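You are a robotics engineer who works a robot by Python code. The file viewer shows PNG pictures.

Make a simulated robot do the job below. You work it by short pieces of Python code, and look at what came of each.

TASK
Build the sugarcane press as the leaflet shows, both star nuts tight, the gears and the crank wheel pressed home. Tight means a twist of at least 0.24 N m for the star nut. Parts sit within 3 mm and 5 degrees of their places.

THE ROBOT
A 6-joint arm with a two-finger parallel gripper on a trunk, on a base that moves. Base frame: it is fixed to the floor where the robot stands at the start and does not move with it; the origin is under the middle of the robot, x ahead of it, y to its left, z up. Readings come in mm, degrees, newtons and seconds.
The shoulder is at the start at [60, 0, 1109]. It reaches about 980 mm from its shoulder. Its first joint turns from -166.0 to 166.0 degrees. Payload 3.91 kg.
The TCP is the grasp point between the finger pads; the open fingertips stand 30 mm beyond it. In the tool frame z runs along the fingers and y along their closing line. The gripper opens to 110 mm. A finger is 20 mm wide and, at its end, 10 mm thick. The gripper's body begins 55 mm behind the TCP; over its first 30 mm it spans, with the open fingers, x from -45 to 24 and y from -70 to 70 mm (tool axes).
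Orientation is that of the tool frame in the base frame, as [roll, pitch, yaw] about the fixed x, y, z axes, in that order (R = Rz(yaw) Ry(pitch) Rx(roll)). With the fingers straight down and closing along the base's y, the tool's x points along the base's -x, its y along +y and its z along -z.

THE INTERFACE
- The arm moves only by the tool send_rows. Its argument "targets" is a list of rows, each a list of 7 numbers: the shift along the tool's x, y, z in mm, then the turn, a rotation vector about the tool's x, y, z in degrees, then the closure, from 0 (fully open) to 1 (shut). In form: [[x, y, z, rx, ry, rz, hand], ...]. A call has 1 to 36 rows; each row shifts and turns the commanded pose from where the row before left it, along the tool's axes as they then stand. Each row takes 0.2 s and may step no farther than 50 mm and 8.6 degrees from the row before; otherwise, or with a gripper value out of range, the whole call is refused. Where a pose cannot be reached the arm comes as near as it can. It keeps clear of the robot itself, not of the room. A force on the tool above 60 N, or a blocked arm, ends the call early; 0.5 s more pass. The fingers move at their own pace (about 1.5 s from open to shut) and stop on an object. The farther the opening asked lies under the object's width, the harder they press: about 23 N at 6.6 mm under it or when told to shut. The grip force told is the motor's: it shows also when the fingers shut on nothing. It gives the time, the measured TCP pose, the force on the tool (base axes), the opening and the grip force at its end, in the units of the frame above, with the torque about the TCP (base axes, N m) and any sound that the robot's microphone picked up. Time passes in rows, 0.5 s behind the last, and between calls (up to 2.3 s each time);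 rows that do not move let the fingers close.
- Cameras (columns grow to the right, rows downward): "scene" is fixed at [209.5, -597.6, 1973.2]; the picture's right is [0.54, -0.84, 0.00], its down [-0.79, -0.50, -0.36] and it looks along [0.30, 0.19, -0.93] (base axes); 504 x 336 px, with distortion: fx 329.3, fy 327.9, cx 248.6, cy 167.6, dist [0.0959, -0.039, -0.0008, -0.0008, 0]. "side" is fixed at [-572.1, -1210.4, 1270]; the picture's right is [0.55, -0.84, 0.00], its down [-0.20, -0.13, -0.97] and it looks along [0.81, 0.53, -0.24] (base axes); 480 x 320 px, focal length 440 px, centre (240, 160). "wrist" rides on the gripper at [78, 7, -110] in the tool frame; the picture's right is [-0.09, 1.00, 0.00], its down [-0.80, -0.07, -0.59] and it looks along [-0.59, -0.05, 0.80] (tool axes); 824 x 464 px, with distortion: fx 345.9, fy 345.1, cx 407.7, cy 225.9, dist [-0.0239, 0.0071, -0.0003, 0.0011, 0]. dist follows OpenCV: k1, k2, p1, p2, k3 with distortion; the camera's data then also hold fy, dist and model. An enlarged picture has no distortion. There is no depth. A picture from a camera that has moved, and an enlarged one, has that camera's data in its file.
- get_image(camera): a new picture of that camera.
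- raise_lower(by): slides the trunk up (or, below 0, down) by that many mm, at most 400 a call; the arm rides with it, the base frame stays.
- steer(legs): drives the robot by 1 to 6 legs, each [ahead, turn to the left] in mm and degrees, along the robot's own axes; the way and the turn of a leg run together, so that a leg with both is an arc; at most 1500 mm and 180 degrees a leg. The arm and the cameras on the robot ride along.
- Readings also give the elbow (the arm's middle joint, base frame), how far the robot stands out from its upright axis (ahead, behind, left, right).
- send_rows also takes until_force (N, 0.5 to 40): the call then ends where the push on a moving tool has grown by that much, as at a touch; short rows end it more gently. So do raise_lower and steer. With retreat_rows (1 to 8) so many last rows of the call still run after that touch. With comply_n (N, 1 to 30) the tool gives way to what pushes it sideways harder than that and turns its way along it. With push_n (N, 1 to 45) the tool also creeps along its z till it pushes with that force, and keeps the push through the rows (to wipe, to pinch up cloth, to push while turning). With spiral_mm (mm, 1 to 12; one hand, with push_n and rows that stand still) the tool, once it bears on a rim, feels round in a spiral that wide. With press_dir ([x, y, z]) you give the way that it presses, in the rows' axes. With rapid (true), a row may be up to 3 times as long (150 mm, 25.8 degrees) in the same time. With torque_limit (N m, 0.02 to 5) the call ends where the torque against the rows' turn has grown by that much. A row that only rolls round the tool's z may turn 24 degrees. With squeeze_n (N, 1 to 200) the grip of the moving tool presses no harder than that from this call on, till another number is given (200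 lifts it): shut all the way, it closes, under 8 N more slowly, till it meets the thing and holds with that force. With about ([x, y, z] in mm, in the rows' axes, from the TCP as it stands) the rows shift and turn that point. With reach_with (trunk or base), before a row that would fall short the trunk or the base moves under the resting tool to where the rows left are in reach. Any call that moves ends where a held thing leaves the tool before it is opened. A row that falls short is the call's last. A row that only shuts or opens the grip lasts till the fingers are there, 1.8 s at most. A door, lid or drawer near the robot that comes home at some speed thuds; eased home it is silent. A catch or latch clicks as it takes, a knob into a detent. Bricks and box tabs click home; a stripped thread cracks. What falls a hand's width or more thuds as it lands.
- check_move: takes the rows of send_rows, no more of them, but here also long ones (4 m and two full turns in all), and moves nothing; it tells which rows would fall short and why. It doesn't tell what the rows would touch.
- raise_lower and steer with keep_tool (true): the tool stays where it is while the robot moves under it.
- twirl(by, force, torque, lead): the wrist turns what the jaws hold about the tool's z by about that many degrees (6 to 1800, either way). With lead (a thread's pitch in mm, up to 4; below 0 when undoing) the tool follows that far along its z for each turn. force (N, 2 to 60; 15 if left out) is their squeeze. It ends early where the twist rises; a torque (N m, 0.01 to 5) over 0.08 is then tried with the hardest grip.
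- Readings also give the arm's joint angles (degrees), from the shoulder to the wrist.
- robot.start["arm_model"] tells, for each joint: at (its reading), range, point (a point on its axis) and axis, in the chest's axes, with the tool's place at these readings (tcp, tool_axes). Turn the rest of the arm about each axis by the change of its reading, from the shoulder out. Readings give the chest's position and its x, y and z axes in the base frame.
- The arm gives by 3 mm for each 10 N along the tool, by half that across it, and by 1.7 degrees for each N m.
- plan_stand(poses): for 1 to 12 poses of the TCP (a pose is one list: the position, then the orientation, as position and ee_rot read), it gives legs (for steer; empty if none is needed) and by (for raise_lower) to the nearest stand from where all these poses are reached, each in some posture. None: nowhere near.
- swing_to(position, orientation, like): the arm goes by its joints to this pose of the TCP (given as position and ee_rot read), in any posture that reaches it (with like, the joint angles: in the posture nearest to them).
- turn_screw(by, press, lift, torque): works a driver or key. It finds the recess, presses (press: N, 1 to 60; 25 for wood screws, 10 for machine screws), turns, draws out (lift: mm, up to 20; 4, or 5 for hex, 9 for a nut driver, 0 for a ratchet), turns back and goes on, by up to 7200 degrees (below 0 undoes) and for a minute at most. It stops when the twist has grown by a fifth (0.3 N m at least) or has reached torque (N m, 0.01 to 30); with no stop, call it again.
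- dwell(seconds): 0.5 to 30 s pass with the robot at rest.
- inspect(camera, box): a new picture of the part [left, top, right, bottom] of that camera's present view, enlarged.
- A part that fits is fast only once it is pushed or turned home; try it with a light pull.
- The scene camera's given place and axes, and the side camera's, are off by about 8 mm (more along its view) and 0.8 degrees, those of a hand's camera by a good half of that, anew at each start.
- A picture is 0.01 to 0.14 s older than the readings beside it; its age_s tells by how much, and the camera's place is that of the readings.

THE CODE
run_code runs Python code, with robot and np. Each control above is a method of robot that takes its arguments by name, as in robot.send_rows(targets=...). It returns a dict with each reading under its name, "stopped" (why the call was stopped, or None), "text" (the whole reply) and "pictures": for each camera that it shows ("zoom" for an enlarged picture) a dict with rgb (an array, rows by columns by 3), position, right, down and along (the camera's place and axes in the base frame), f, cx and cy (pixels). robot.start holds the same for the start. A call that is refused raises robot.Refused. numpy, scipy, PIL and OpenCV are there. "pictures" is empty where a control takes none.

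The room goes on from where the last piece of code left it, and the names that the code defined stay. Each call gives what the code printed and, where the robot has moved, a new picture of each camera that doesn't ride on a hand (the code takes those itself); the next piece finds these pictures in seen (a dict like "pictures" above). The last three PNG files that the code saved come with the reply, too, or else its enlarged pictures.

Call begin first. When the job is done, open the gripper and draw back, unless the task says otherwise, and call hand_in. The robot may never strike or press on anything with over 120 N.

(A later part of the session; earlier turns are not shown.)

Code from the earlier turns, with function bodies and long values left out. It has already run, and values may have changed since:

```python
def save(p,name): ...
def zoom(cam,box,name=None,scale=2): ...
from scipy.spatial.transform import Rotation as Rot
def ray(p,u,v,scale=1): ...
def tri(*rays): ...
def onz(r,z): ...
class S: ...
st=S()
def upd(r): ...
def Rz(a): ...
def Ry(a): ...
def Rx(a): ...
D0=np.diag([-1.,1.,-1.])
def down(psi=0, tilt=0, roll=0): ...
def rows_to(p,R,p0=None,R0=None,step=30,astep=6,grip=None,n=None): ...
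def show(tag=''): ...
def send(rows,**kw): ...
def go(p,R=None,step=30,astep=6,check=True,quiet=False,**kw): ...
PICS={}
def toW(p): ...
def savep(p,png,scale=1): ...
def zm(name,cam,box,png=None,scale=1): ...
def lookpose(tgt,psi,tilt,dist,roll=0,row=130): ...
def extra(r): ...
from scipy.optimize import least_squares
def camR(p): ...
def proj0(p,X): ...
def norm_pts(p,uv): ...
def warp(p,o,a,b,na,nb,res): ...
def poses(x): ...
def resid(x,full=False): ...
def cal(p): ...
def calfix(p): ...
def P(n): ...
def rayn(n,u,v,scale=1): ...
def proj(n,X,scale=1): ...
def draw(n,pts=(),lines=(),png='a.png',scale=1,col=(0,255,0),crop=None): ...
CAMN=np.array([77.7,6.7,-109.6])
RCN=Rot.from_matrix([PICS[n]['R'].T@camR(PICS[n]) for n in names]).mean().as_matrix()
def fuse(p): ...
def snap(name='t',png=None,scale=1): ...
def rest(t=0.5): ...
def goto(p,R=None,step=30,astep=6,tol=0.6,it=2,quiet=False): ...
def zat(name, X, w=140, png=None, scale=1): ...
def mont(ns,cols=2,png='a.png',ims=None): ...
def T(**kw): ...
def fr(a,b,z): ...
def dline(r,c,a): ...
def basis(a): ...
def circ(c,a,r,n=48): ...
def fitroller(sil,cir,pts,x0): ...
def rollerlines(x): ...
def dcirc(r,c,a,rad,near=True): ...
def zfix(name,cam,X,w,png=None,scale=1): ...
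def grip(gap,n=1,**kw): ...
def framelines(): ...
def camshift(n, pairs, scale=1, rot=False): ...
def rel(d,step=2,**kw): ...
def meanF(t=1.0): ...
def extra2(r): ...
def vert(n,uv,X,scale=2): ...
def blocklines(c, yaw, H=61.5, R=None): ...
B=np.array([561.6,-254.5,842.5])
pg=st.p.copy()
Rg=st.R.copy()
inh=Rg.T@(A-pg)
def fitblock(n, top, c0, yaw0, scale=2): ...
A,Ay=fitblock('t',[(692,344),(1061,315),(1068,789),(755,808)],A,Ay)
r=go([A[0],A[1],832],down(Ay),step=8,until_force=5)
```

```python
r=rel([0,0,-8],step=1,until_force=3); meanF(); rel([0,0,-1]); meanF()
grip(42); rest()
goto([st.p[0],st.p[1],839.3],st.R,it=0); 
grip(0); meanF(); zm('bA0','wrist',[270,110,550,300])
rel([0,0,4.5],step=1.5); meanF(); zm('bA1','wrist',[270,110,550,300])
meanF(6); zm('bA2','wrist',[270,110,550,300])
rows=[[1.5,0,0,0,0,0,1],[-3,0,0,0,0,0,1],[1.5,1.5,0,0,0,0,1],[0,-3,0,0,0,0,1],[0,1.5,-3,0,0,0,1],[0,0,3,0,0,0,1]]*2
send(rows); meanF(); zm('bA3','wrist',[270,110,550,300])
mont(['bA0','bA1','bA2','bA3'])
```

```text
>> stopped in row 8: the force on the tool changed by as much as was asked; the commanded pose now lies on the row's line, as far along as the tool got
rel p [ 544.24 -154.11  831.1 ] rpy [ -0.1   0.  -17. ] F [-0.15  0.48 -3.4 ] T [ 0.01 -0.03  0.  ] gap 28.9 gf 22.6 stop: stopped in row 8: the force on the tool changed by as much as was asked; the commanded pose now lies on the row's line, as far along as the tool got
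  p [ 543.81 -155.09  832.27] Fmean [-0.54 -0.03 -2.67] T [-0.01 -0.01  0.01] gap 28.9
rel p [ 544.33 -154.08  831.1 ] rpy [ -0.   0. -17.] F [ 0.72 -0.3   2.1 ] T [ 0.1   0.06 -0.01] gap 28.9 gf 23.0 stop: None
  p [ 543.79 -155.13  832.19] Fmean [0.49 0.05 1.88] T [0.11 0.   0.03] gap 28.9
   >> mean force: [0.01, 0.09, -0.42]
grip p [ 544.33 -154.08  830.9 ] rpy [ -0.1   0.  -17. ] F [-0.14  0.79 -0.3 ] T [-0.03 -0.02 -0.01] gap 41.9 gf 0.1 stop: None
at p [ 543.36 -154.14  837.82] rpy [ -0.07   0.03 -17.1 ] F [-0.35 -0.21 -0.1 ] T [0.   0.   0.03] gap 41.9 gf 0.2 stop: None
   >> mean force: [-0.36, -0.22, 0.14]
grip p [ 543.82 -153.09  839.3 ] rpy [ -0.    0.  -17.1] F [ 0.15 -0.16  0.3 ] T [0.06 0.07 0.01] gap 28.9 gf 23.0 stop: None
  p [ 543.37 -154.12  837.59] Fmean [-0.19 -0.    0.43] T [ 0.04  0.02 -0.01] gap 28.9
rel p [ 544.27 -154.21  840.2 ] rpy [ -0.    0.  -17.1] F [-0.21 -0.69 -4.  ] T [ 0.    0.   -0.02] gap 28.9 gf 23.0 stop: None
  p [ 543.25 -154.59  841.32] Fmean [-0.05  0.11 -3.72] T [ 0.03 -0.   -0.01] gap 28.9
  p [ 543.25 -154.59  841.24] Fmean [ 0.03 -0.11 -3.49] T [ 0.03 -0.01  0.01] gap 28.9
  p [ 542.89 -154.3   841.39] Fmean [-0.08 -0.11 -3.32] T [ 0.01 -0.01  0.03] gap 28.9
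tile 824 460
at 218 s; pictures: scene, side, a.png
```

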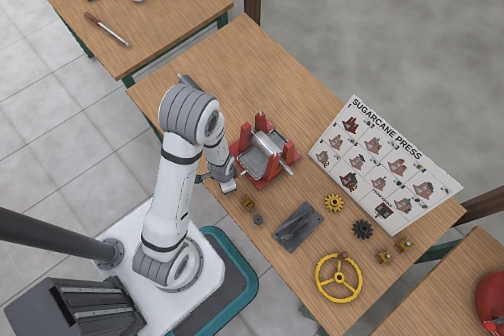

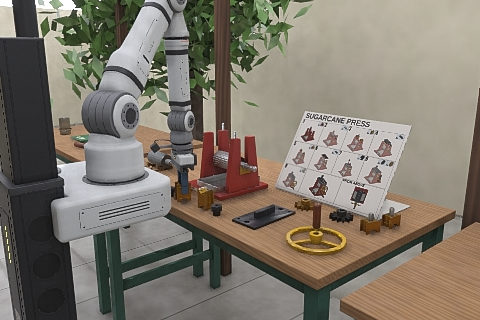

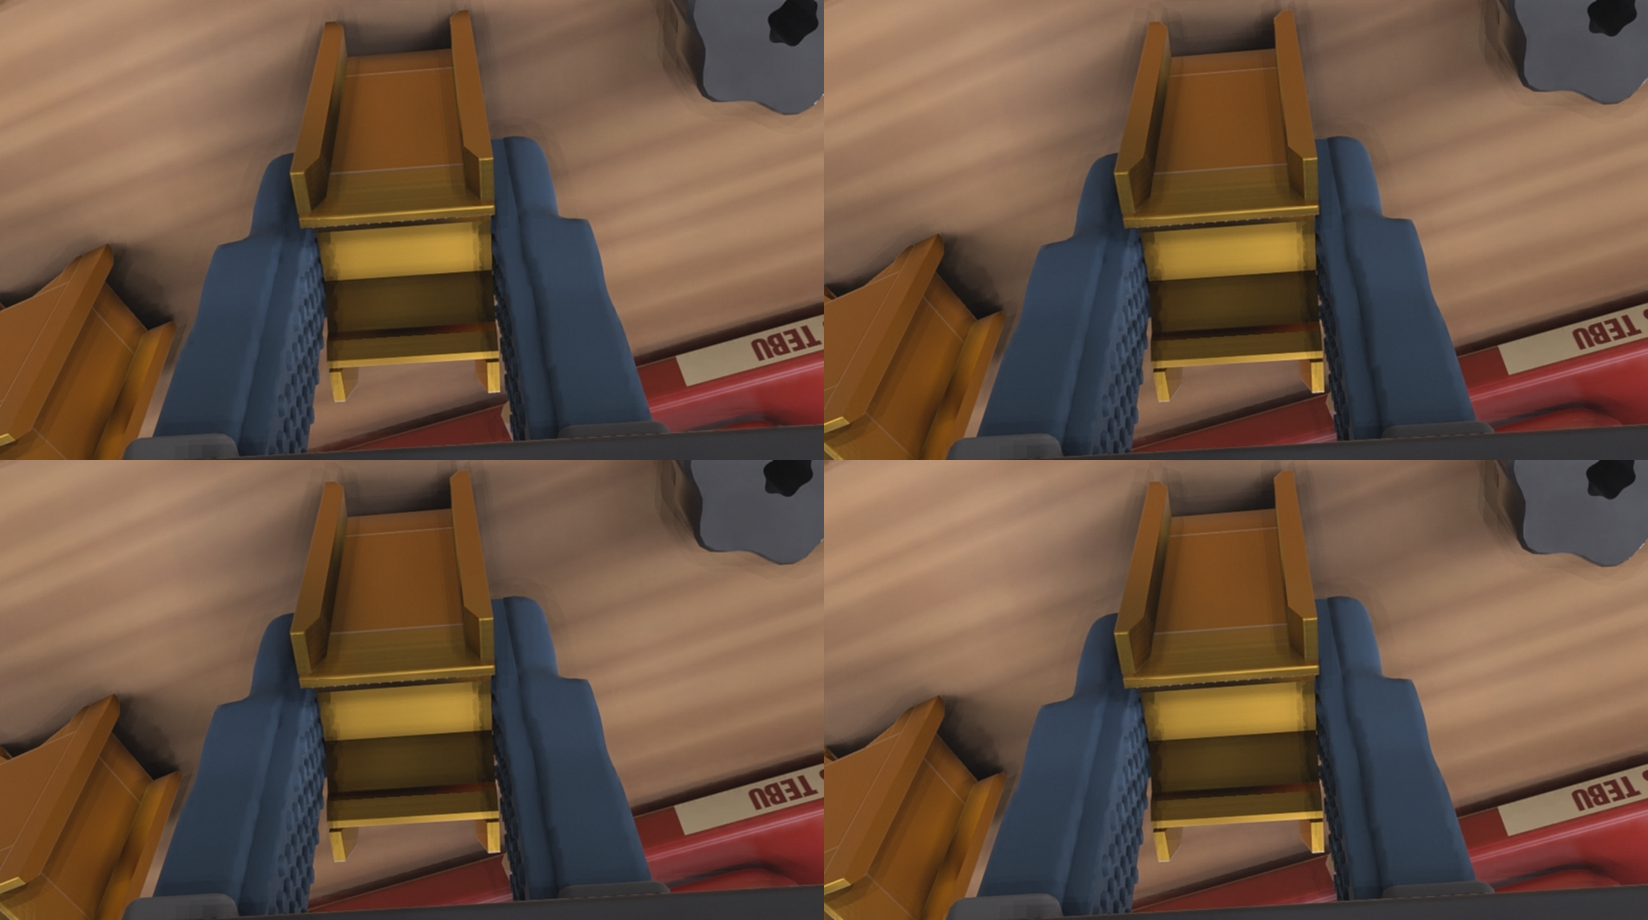

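```python
def fitpose(n,pairs,c0,R0,scale=1,rs=3.0):
    p=P(n)
    def f(x):
        R=Rot.from_rotvec(np.radians(x[3:])).as_matrix()@R0
        X=np.array([l for l,_ in pairs],float)@R.T+x[:3]
        return np.concatenate([(((proj0(p,X)+0.5)*scale-0.5)-np.array([uv for _,uv in pairs])).ravel()/scale,x[3:]/rs])
    s=least_squares(f,[*c0,0,0,0]); R=Rot.from_rotvec(np.radians(s.x[3:])).as_matrix()@R0
    print('res',s.fun[:-3]); return s.x[:3],R
def intool(n,c,R):
    p=PICS[n]; Rt=camR(p)@RCN.T if False else None
    # tool pose that goes with this picture's camera pose
    base=PICS[n]; Rt=camR(base)@RCN.T; pt=base['position']-Rt@CAMN
    return Rt.T@(c-pt),Rt.T@R
c,R=fitpose('bA3',[((-22.9,-14.4,0),(290,174)),((-22.9,14.4,0),(492,157)),((22.9,14.4,0),(500,391)),((22.9,-14.4,0),(335,402)),((-22.9,-14.4,-61.5),(325,22)),((-22.9,14.4,-61.5),(469,11))],st.p+[0,0,4],Rz(-17))
ci,Ri=intool('bA3',c,R); print(ci,Rot.from_matrix(D0@Ri).as_euler('xyz',degrees=True))
rel([0,0,30],step=4); meanF()
assert st.last['finger_gap']>27
go([560,-140,1000],down(-10),step=10); 
go([600,-110,1075],down(0.3),step=12); meanF()
assert st.last['finger_gap']>27
goto(fr(0,74,1075),down(0.3),step=15,it=0); goto(fr(0,74,1046),down(0.3),step=8,it=1); meanF()
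zm('t','wrist',[270,30,550,300]); draw('t',lines=framelines()+blocklines(st.p+st.R@ci,0,R=st.R@Ri),scale=2);
```

```text
res [-0.12 -0.67  0.16  0.54 -0.18  0.57  0.33 -0.26  0.59  0.71 -0.82 -0.9 ]
[ 1.41  0.53 -5.88] [-0.06  0.06  0.16]
rel p [ 543.34 -154.6   871.3 ] rpy [ -0.1   0.  -17.1] F [ 0.42  0.34 -3.8 ] T [ 0.01 -0.02 -0.03] gap 28.9 gf 23.2 stop: None
  p [ 542.14 -154.25  872.13] Fmean [ 0.17  0.13 -3.64] T [0.01 0.   0.02] gap 28.9
go p [ 560.59 -140.23  999.8 ] rpy [-0.3  0.  -9.8] F [-0.71  0.62 -3.3 ] T [ 0.02 -0.03  0.05] gap 28.9 gf 22.5 stop: None
go p [ 600.5  -110.35 1076.  ] rpy [ 0.3 -0.2  0.3] F [-1.07 -0.95 -3.6 ] T [-0.01 -0.   -0.01] gap 28.9 gf 22.9 stop: None
  p [ 600.83 -110.79 1074.37] Fmean [-0.14  0.06 -3.75] T [ 0.03 -0.    0.01] gap 28.9
at p [ 738.34  -76.95 1075.29] rpy [0.14 0.02 0.26] F [ 0.4   0.75 -3.1 ] T [0.   0.05 0.  ] gap 28.9 gf 23.0 stop: None
at p [ 738.87  -77.28 1046.01] rpy [-0.23  0.29  0.33] F [ 0.02 -0.41 -3.7 ] T [-0.04 -0.02  0.02] gap 28.9 gf 22.8 stop: None
  p [ 738.88  -77.3  1046.01] Fmean [-0.05 -0.03 -3.71] T [-0.01  0.05  0.  ] gap 28.9
at 234 s; pictures: scene, side, a.png
```

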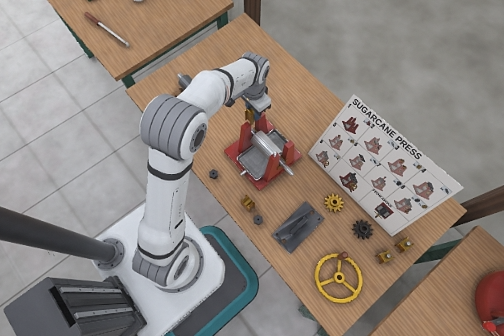

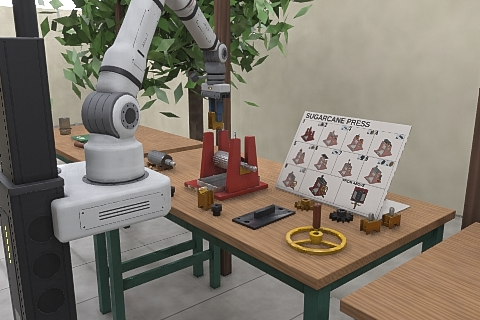

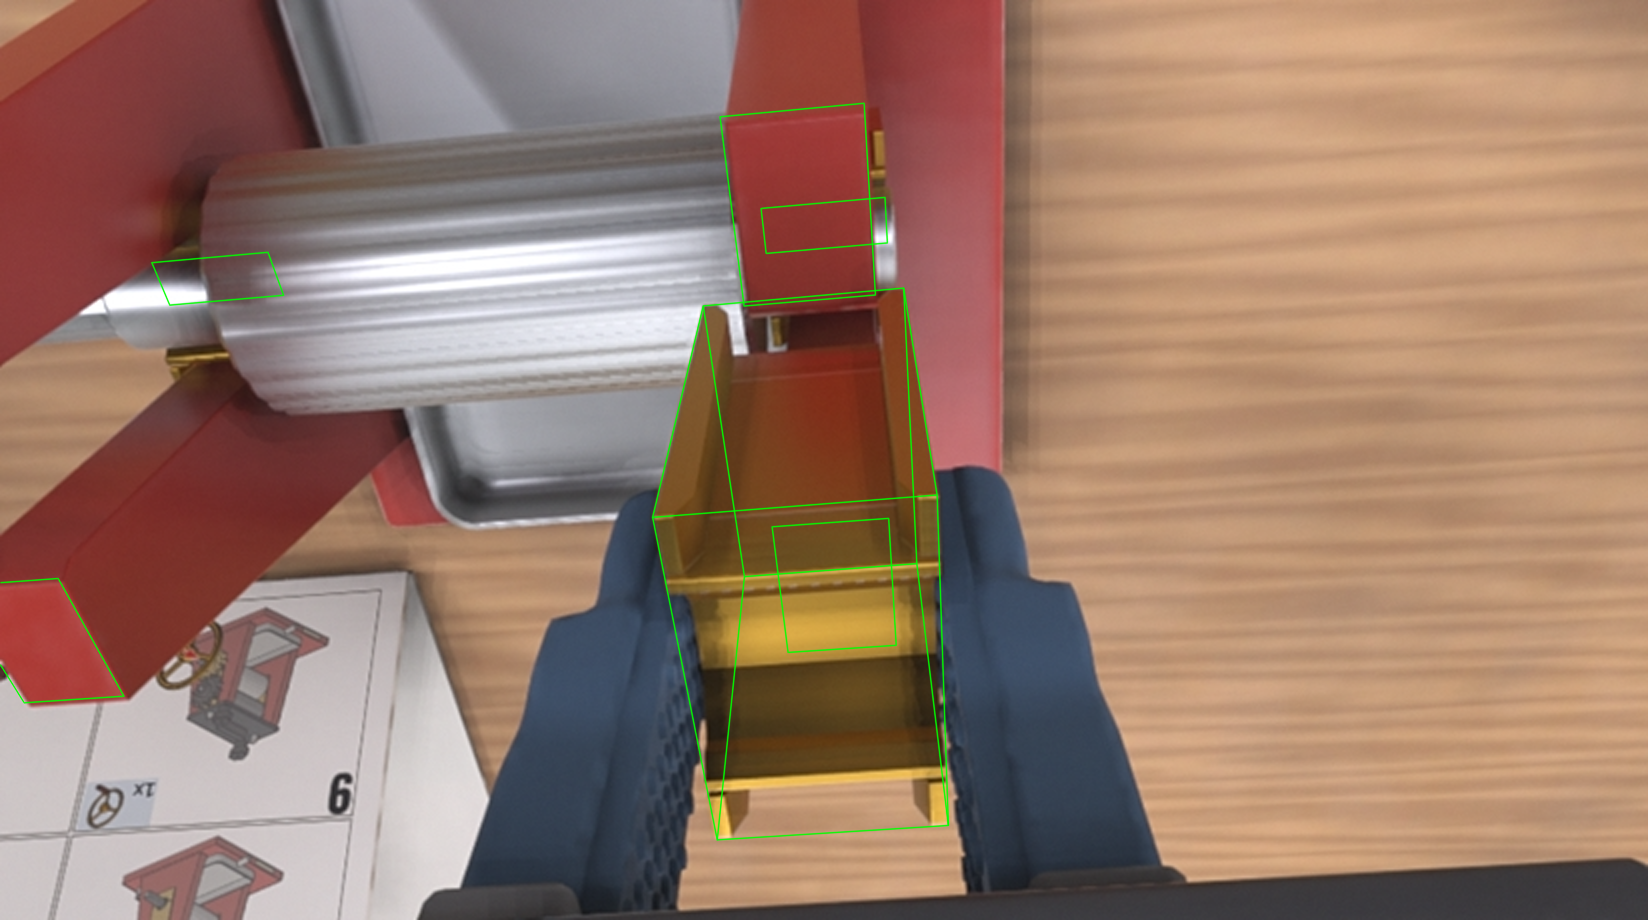

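```python
go(fr(0,74,1080),down(0.3),step=10)
go(fr(0,74,1080),down(90.3),astep=6); 
print(robot.check_move(targets=rows_to(fr(0,74,1080),down(180.3)))['text'])
go(fr(0,74,1080),down(180.3),astep=6); rest(); print(st.last['joint angles'])
Rt=down(180.3); tgt=fr(0,74,1046)-(Rt@ci)*[1,1,0]
goto(tgt,Rt,step=8,it=1); meanF(); print('block at',st.p+st.R@ci,'target',fr(0,74,0))
zm('t','wrist',[270,30,550,300]); draw('t',lines=framelines()+blocklines(st.p+st.R@ci,0,R=st.R@Ri),scale=2);
```

```text
go p [ 735.49  -77.13 1081.7 ] rpy [0.3 0.  0.3] F [ 0.1   0.35 -3.8 ] T [ 0.02 -0.02  0.01] gap 28.9 gf 22.7 stop: None
go p [ 739.27  -76.5  1079.9 ] rpy [-0.2  0.  90.2] F [-0.82  0.27 -4.1 ] T [-0.01 -0.01  0.02] gap 28.9 gf 23.4 stop: None
every row is in reach
go p [ 735.75  -76.95 1080.5 ] rpy [   0.2   -0.2 -179.8] F [-0.34  0.42 -2.8 ] T [0.   0.   0.03] gap 28.9 gf 23.2 stop: None
[-24.3, 23.5, 0.0, 100.6, -0.2, 56.1, -156.1]
at p [ 735.64  -76.15 1046.11] rpy [   0.04    0.04 -179.52] F [ 0.15 -0.48 -2.7 ] T [ 0.    0.02 -0.02] gap 28.9 gf 23.0 stop: None
  p [ 735.63  -76.13 1046.12] Fmean [ 0.06 -0.16 -3.36] T [-0.03  0.02  0.01] gap 28.9
block at [ 737.04  -76.65 1052.  ] target [737.16 -76.7    0.  ]
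at 247 s; pictures: scene, side, a.png
```

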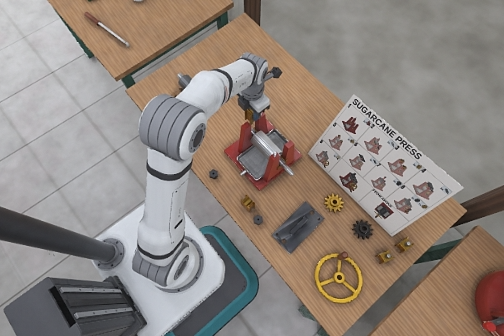

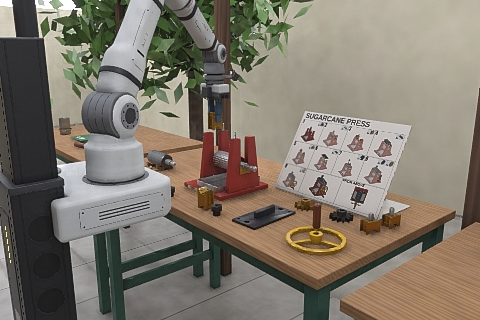

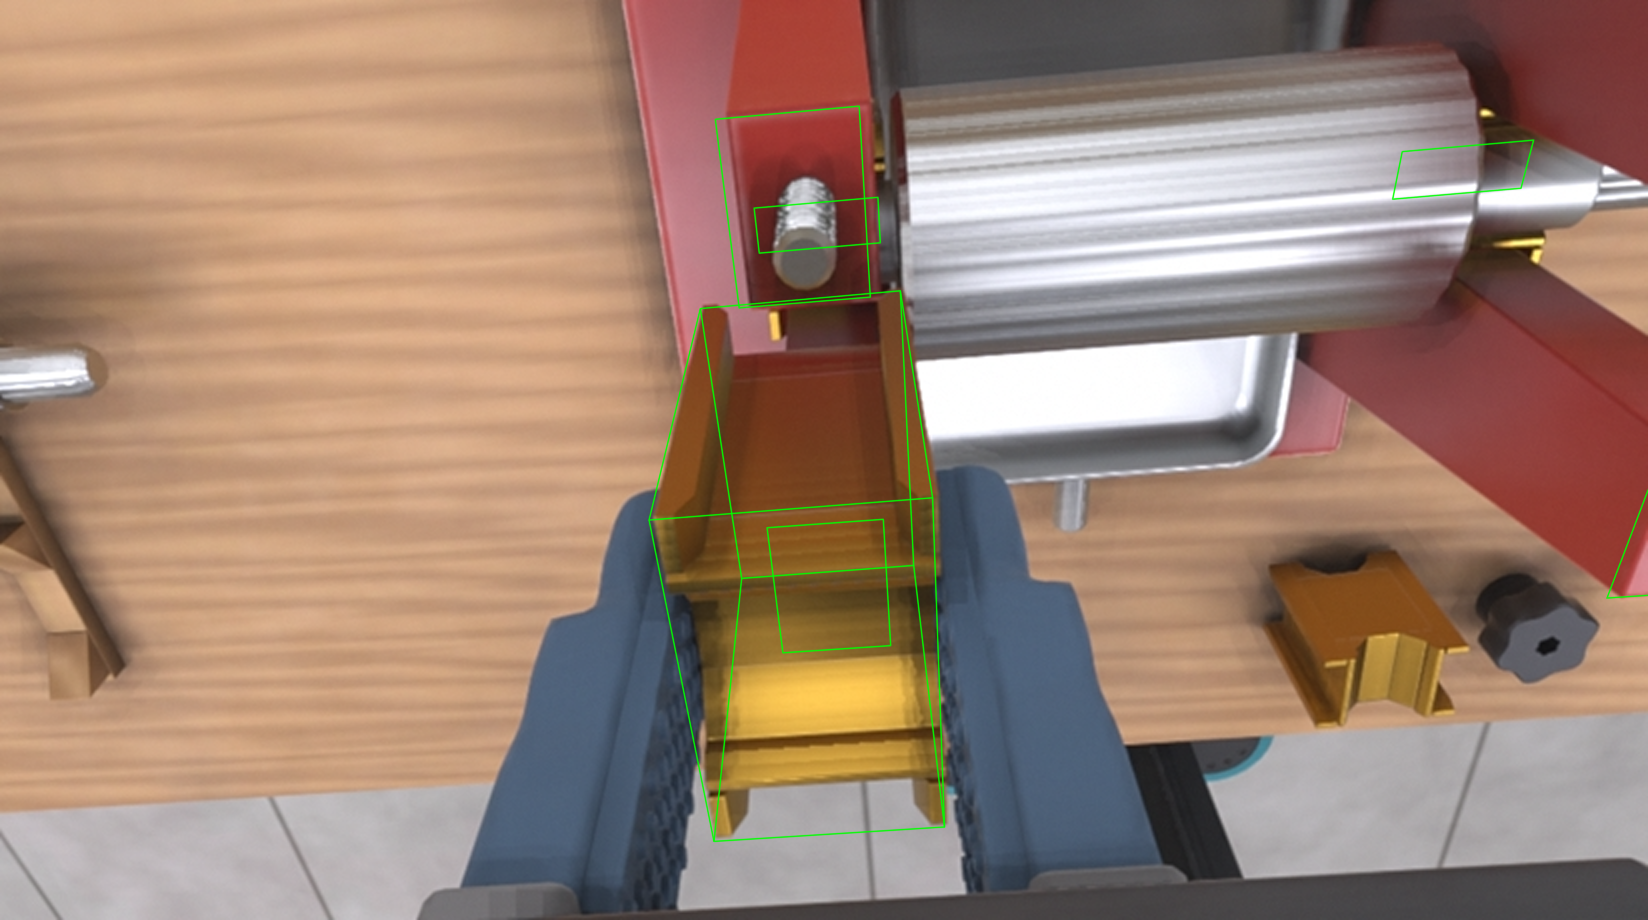

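```python
rel([0.2,-0.9,-4],step=2); meanF()
r=rel([0,0,-20],step=2,until_force=5); meanF()
zm('t','wrist',[270,30,550,300],'a.png',2)
```

```text
rel p [ 736.19  -75.66 1041.2 ] rpy [  -0.     0.  -179.5] F [-0.14 -0.57 -3.1 ] T [-0.01 -0.   -0.03] gap 28.9 gf 23.1 stop: None
  p [ 736.68  -76.3  1040.68] Fmean [-0.13 -0.11 -3.51] T [0.03 0.02 0.  ] gap 28.9
rel p [ 736.02  -76.14 1021.7 ] rpy [  -0.     0.  -179.5] F [-0.21  0.35 -3.9 ] T [0.   0.02 0.  ] gap 28.9 gf 22.7 stop: None
  p [ 736.88  -76.1  1020.96] Fmean [ 0.06 -0.03 -3.69] T [ 0.02 -0.    0.  ] gap 28.9
at 252 s; pictures: scene, side, a.png
```

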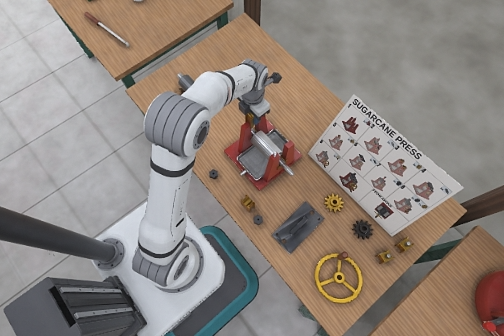

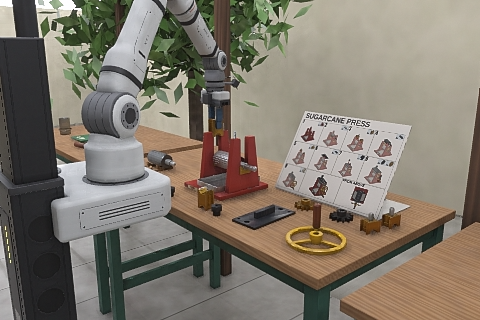

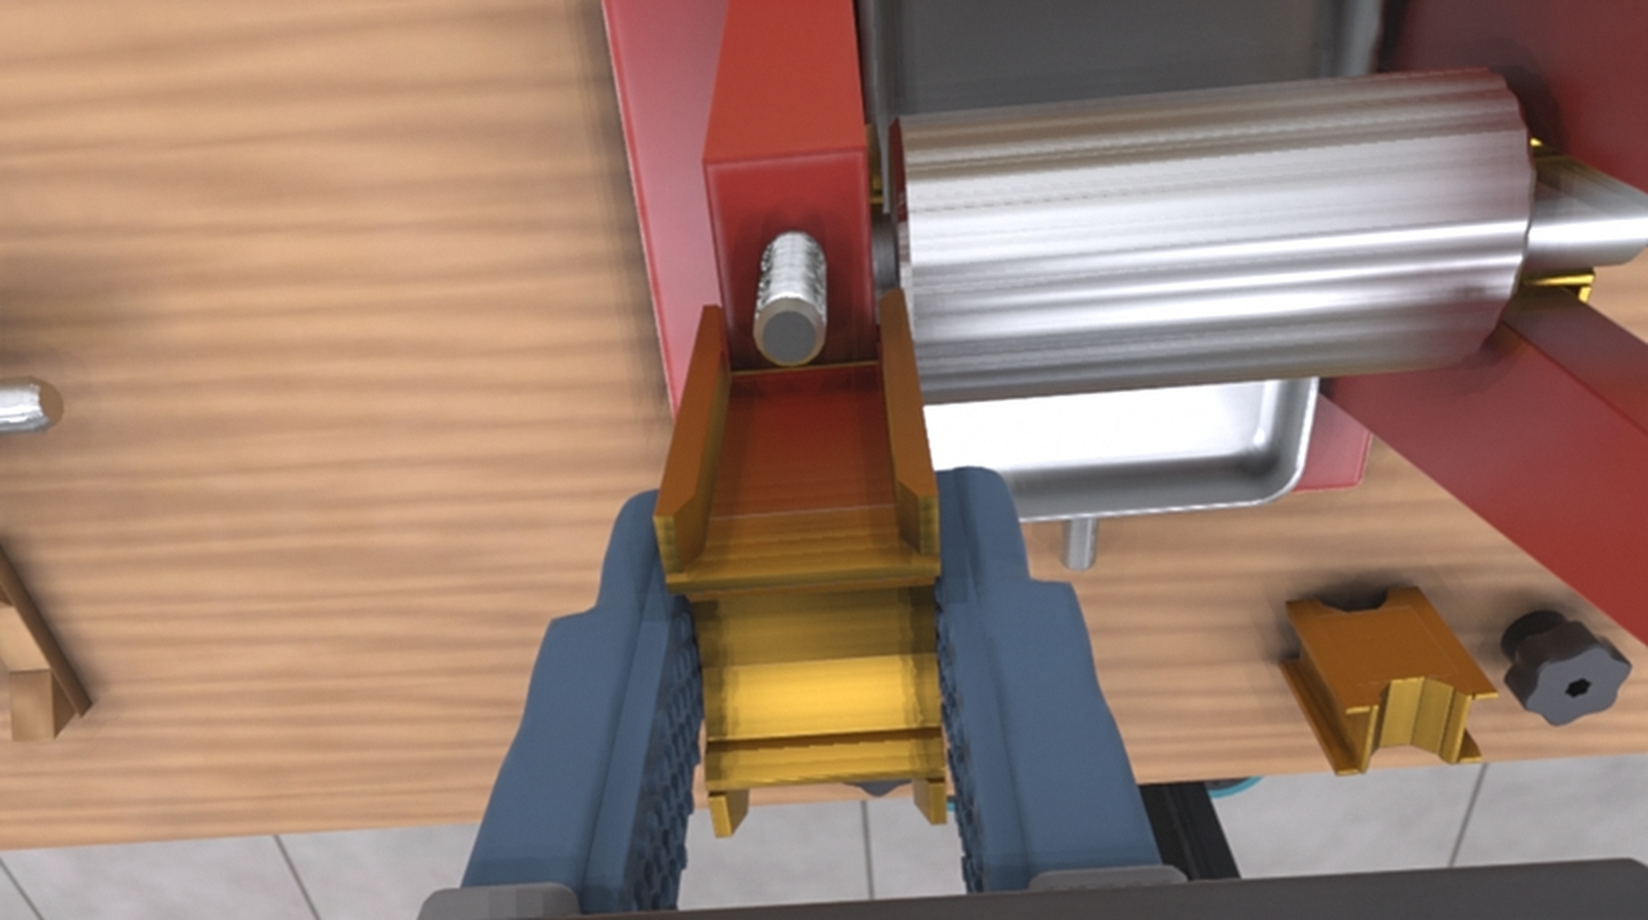

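```python
r=rel([0,0,-45],step=4,until_force=5); meanF()
if not r['stopped']:
    r=rel([0,0,936-st.p[2]],step=2,until_force=4); meanF()
zm('t','wrist',[270,30,550,300],'a.png',2); zfix('t2','side',fr(0,40,940),90,'b.png',2)
```

```text
rel p [736.53 -76.08 976.  ] rpy [  -0.     0.  -179.5] F [-0.59 -0.81 -4.6 ] T [-0.01  0.05 -0.01] gap 28.9 gf 22.9 stop: None
  p [736.87 -77.34 976.61] Fmean [ 0.04  0.   -3.58] T [-0.02 -0.02  0.  ] gap 28.9
   >> stopped in row 21: the force on the tool changed by as much as was asked; the commanded pose now lies on the row's line, as far along as the tool got
rel p [736.39 -76.33 942.  ] rpy [  -0.     0.  -179.5] F [-0.7  -0.11 -2.  ] T [-0.03 -0.01 -0.04] gap 28.9 gf 23.1 stop: stopped in row 21: the force on the tool changed by as much as was asked; the commanded pose now lies on the row's line, as far along as the tool got
  p [736.18 -77.03 941.22] Fmean [-0.55 -0.69 -2.25] T [-0.    0.04 -0.05] gap 28.9
at 262 s; pictures: scene, side, a.png, b.png
```

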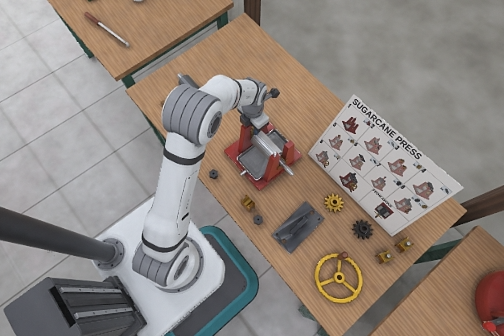

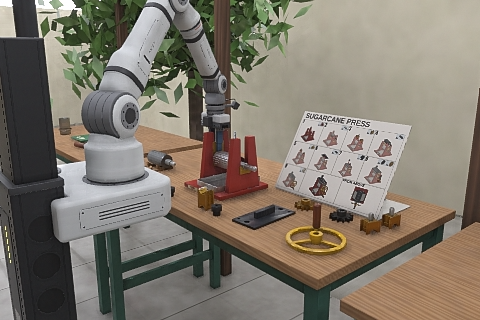

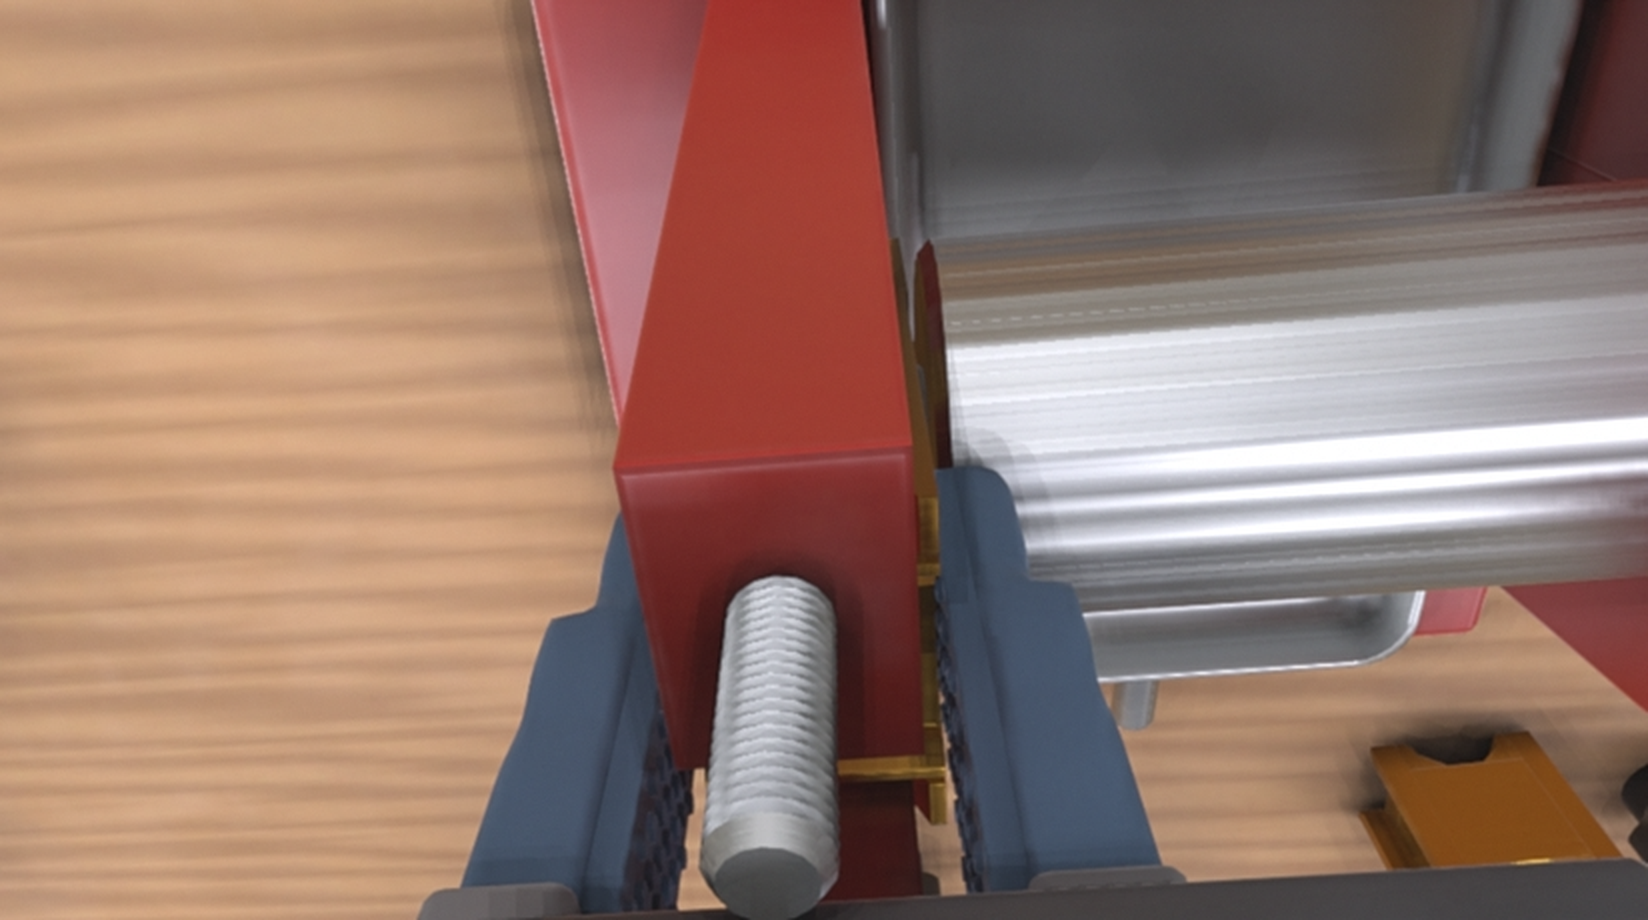

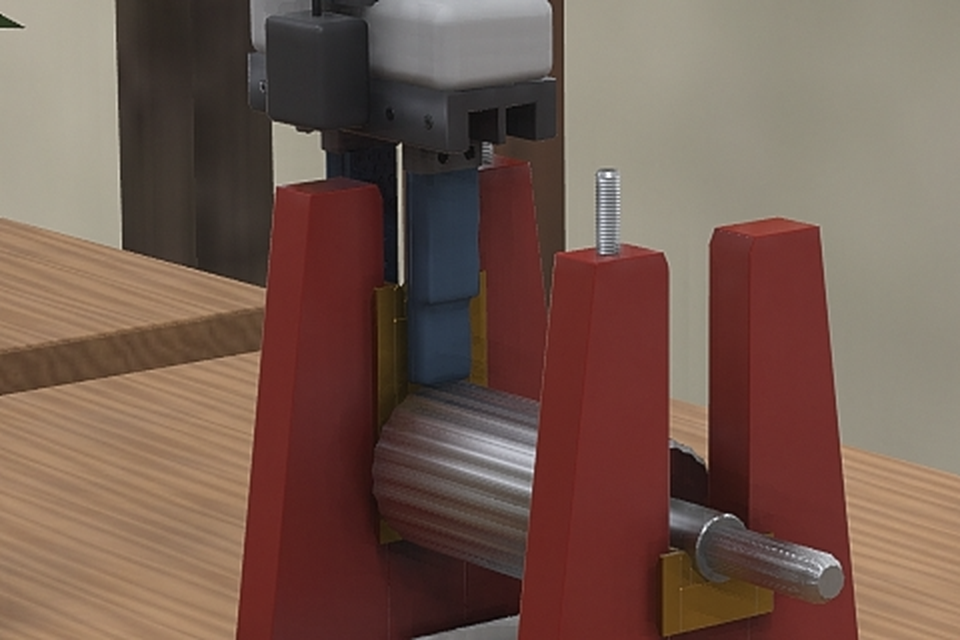

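```python
rel([0,0,1.0]); meanF()
grip(42); meanF()
rel([0,0,70],step=8,until_force=6); rest()
zm('t','wrist',[270,30,550,300]); draw('t',lines=framelines()+blocklines(fr(0,74,945.5),0.3),scale=2);
go(fr(0,74,1075),down(180.3),step=15); rest()
```

```text
rel p [736.17 -76.3  942.4 ] rpy [  -0.     0.  -179.6] F [ 0.37 -2.92 -4.5 ] T [ 0.01 -0.01 -0.05] gap 28.9 gf 23.4 stop: None
  p [736.52 -76.52 941.78] Fmean [-0.26 -0.71 -3.79] T [-0.04  0.03 -0.02] gap 28.9
   >> mean force: [-0.12, -0.39, -1.25]
grip p [735.91 -76.8  942.8 ] rpy [  -0.     0.1 -179.5] F [0.57 0.18 0.2 ] T [ 0.04  0.   -0.02] gap 41.9 gf 0.1 stop: None
  p [736.04 -76.77 941.69] Fmean [-0.03 -0.06  0.07] T [-0.02  0.01  0.01] gap 41.9
rel p [ 736.08  -77.37 1012.  ] rpy [  -0.     0.  -179.5] F [-0.68  0.52  0.6 ] T [-0.02  0.02  0.06] gap 41.9 gf 0.1 stop: None
go p [ 737.08  -76.86 1076.5 ] rpy [ -0.1   0.1 179.9] F [-1.17  0.06 -0.3 ] T [-0.   -0.02  0.  ] gap 41.9 gf 0.1 stop: None
at 270 s; pictures: scene, side, a.png
```

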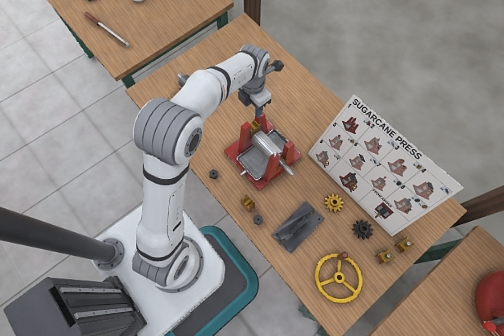

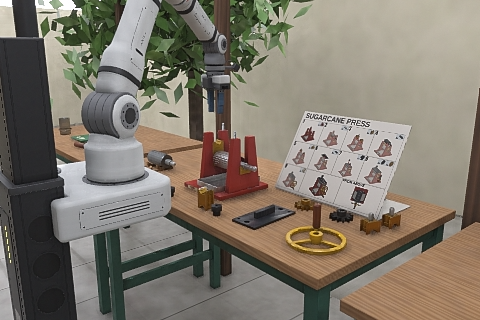

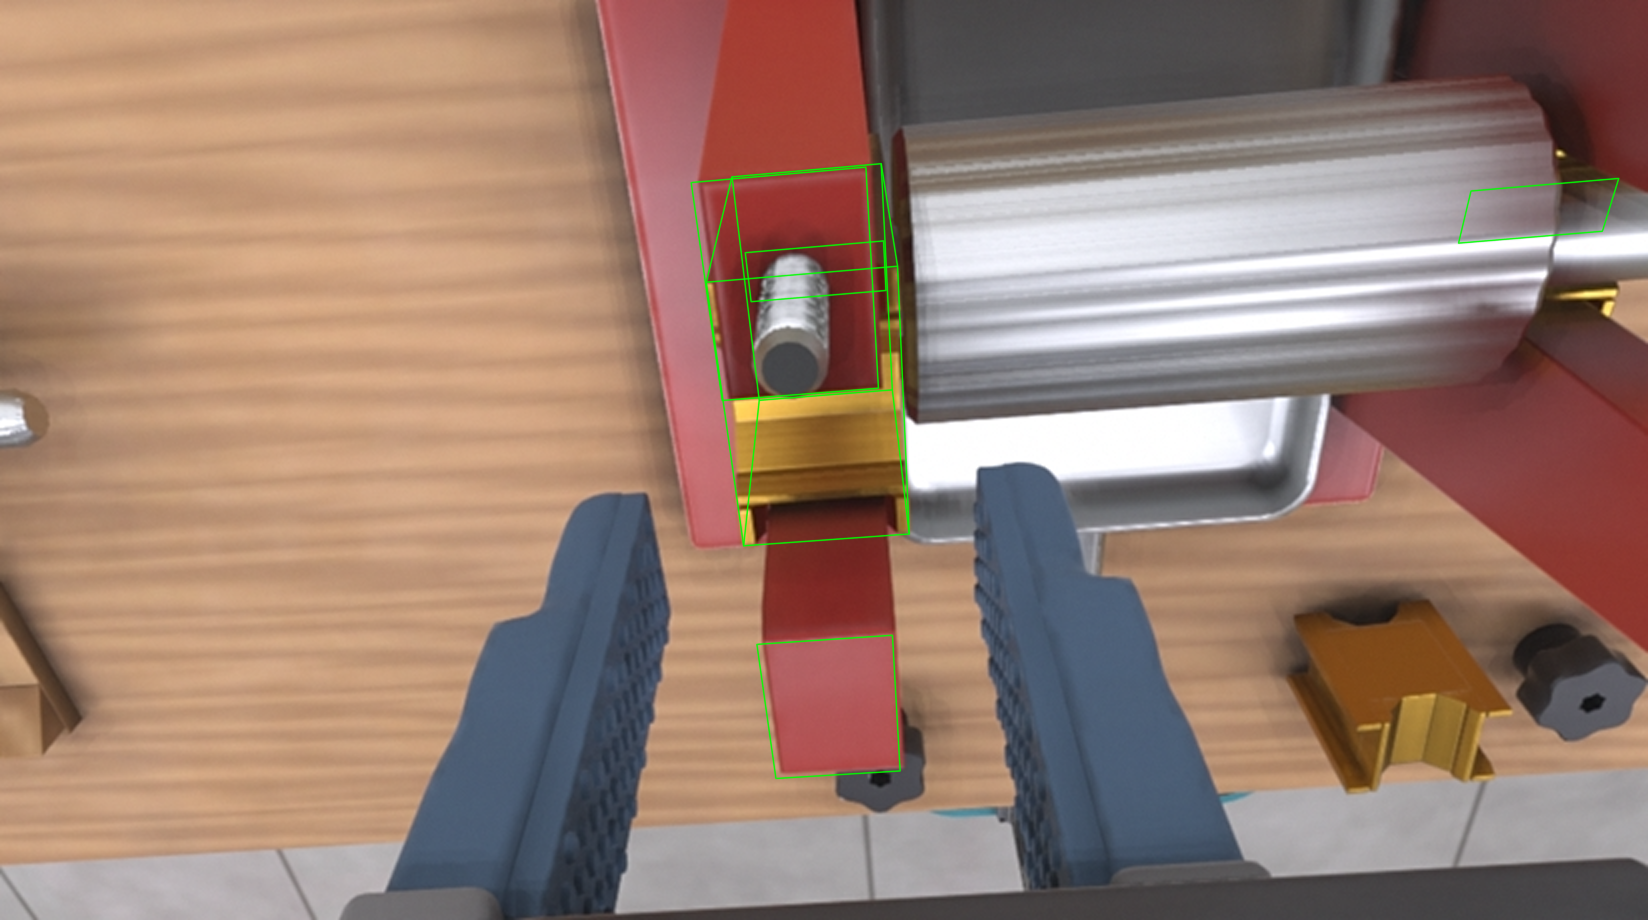

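```python
By=3.4+90
go([620,-200,1075],down(135),astep=7); go([575,-254,1000],down(By),step=20); grip(52)
print(robot.check_move(targets=rows_to([B[0],B[1],839],down(By)))['text'])
goto([B[0],B[1],890],down(By),step=15,it=1); print(st.last['joint angles'])
zat('t',B+[0,0,-20],300); draw('t',lines=blocklines(B,By),scale=2);
```

```text
go p [ 620.33 -200.18 1075.6 ] rpy [ -0.2   0.1 135. ] F [ 0.2  -0.67 -0.8 ] T [ 0.01  0.01 -0.01] gap 41.9 gf 0.1 stop: None
go p [ 574.51 -254.14  999.2 ] rpy [ 0.  -0.1 93.4] F [-0.07  0.92  0.1 ] T [ 0.01 -0.01  0.01] gap 41.9 gf 0.0 stop: None
   >> mean force: [0.06, 0.16, 0.21]
grip p [ 574.63 -254.2   999.1 ] rpy [ 0.  -0.1 93.5] F [-0.14 -0.57  0.5 ] T [0.   0.   0.01] gap 51.8 gf 0.0 stop: None
every row is in reach
at p [ 561.9  -252.99  890.87] rpy [ 0.08 -0.03 93.49] F [-0.03  0.1   0.1 ] T [-0.02  0.    0.01] gap 51.8 gf 0.1 stop: None
[-6.8, 25.3, 0.0, 144.9, 0.2, 9.8, -87.2]
at 278 s; pictures: scene, side, a.png
```

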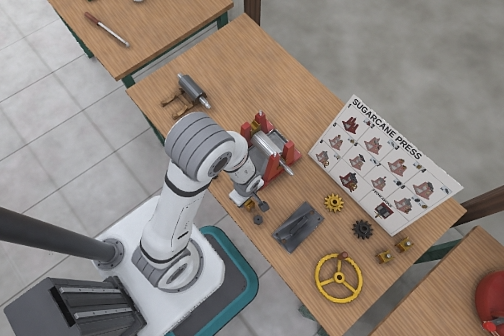

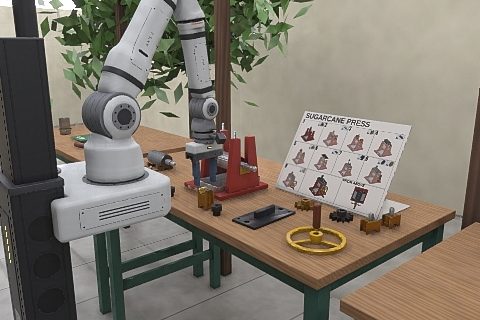

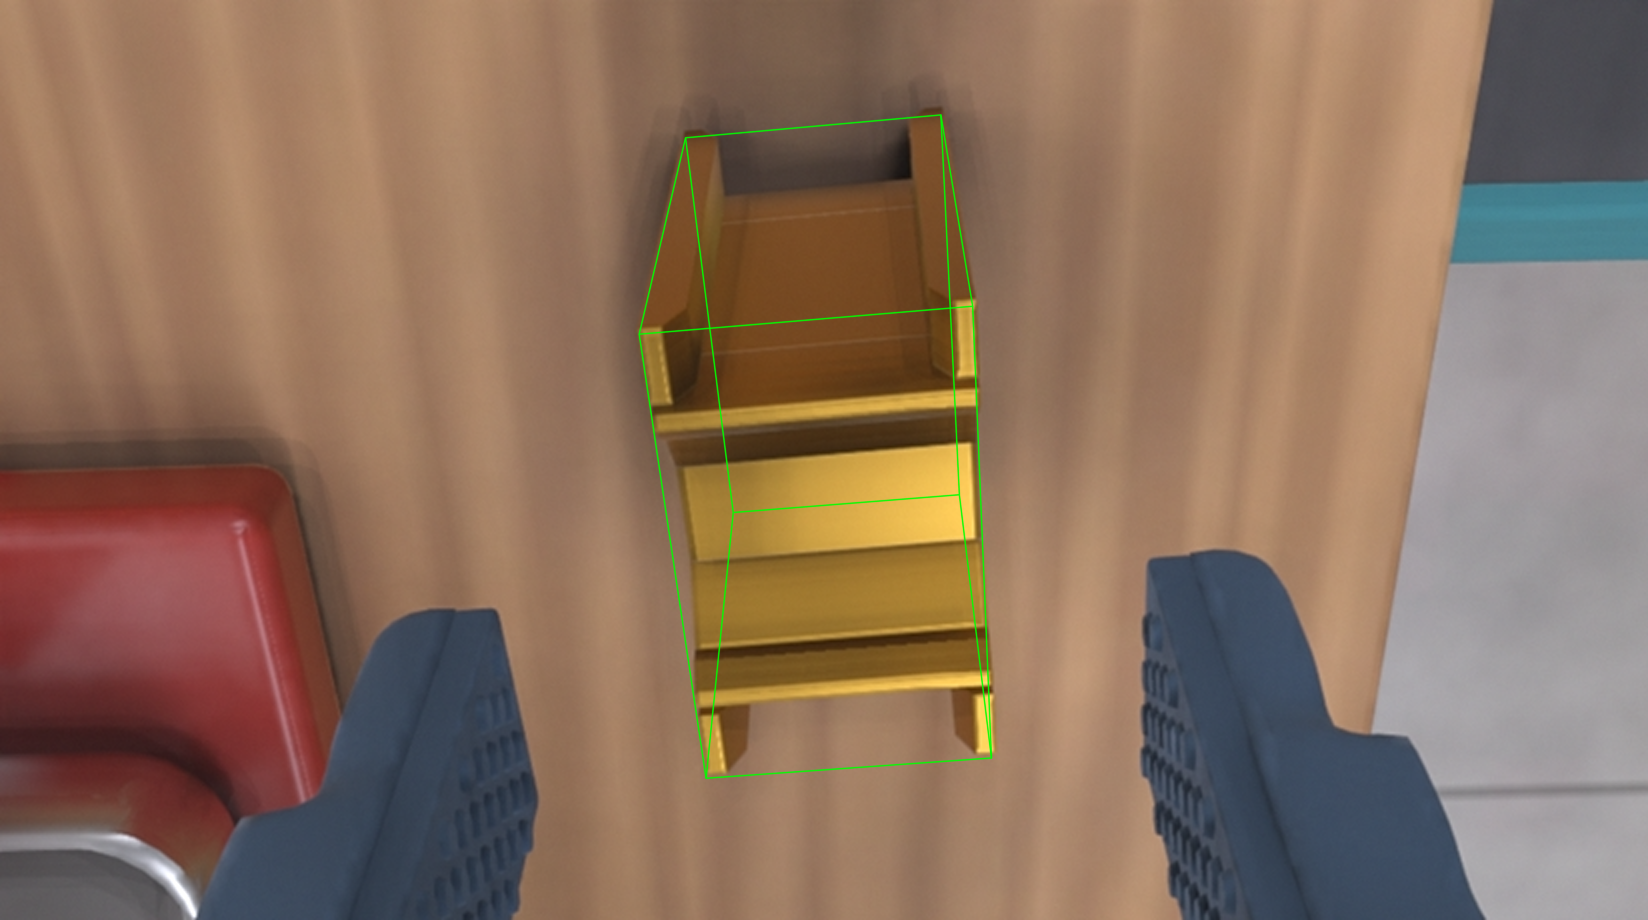

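```python
def testlift(h=4.5):
    rel([0,0,h],step=1.5); F=meanF()
    rows=[[1.5,0,0,0,0,0,1],[-3,0,0,0,0,0,1],[1.5,1.5,0,0,0,0,1],[0,-3,0,0,0,0,1],[0,1.5,-3,0,0,0,1],[0,0,3,0,0,0,1]]
    send([r[:6]+[st.grip] for r in rows]); return meanF(2)
r=go([B[0]+0.2,B[1]-0.7,838.3],down(By),step=8,until_force=5); rest(); show()
assert not r['stopped']
grip(0); meanF(); zm('bB0','wrist',[270,110,550,300])
testlift(); zm('bB1','wrist',[270,110,550,300]); mont(['bB0','bB1'])
```

```text
go p [ 561.9  -254.64  838.5 ] rpy [ 0.1 -0.1 93.5] F [-0.37  0.52  0.5 ] T [-0.   -0.03 -0.01] gap 51.8 gf 0.1 stop: None
 p [ 561.79 -255.81  837.64] rpy [ 0.17 -0.06 93.45] F [ 0.72 -0.3  -0.2 ] T [ 0.02 -0.01 -0.01] gap 51.8 gf 0.1 stop: None
   >> mean force: [0.13, -0.05, 0.15]
grip p [ 562.   -254.61  838.  ] rpy [ 0.  -0.1 93.5] F [-0.18 -0.79  0.2 ] T [-0.11 -0.04  0.  ] gap 28.9 gf 23.2 stop: None
  p [ 561.8  -255.73  837.25] Fmean [-0.54 -0.08  0.34] T [-0.01 -0.03  0.03] gap 28.9
rel p [ 563.1 -254.8  840.8] rpy [ 0.  -0.1 93.5] F [ 0.07  0.44 -3.6 ] T [-0.03  0.02 -0.06] gap 28.9 gf 23.3 stop: None
  p [ 562.2 -255.   840.6] Fmean [-0.07 -0.32 -3.64] T [0. 0. 0.] gap 28.9
  p [ 561.71 -255.11  843.02] Fmean [ 0.13 -0.06 -3.61] T [-0.02  0.02 -0.05] gap 28.9
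tile 824 460
at 289 s; pictures: scene, side, a.png
```

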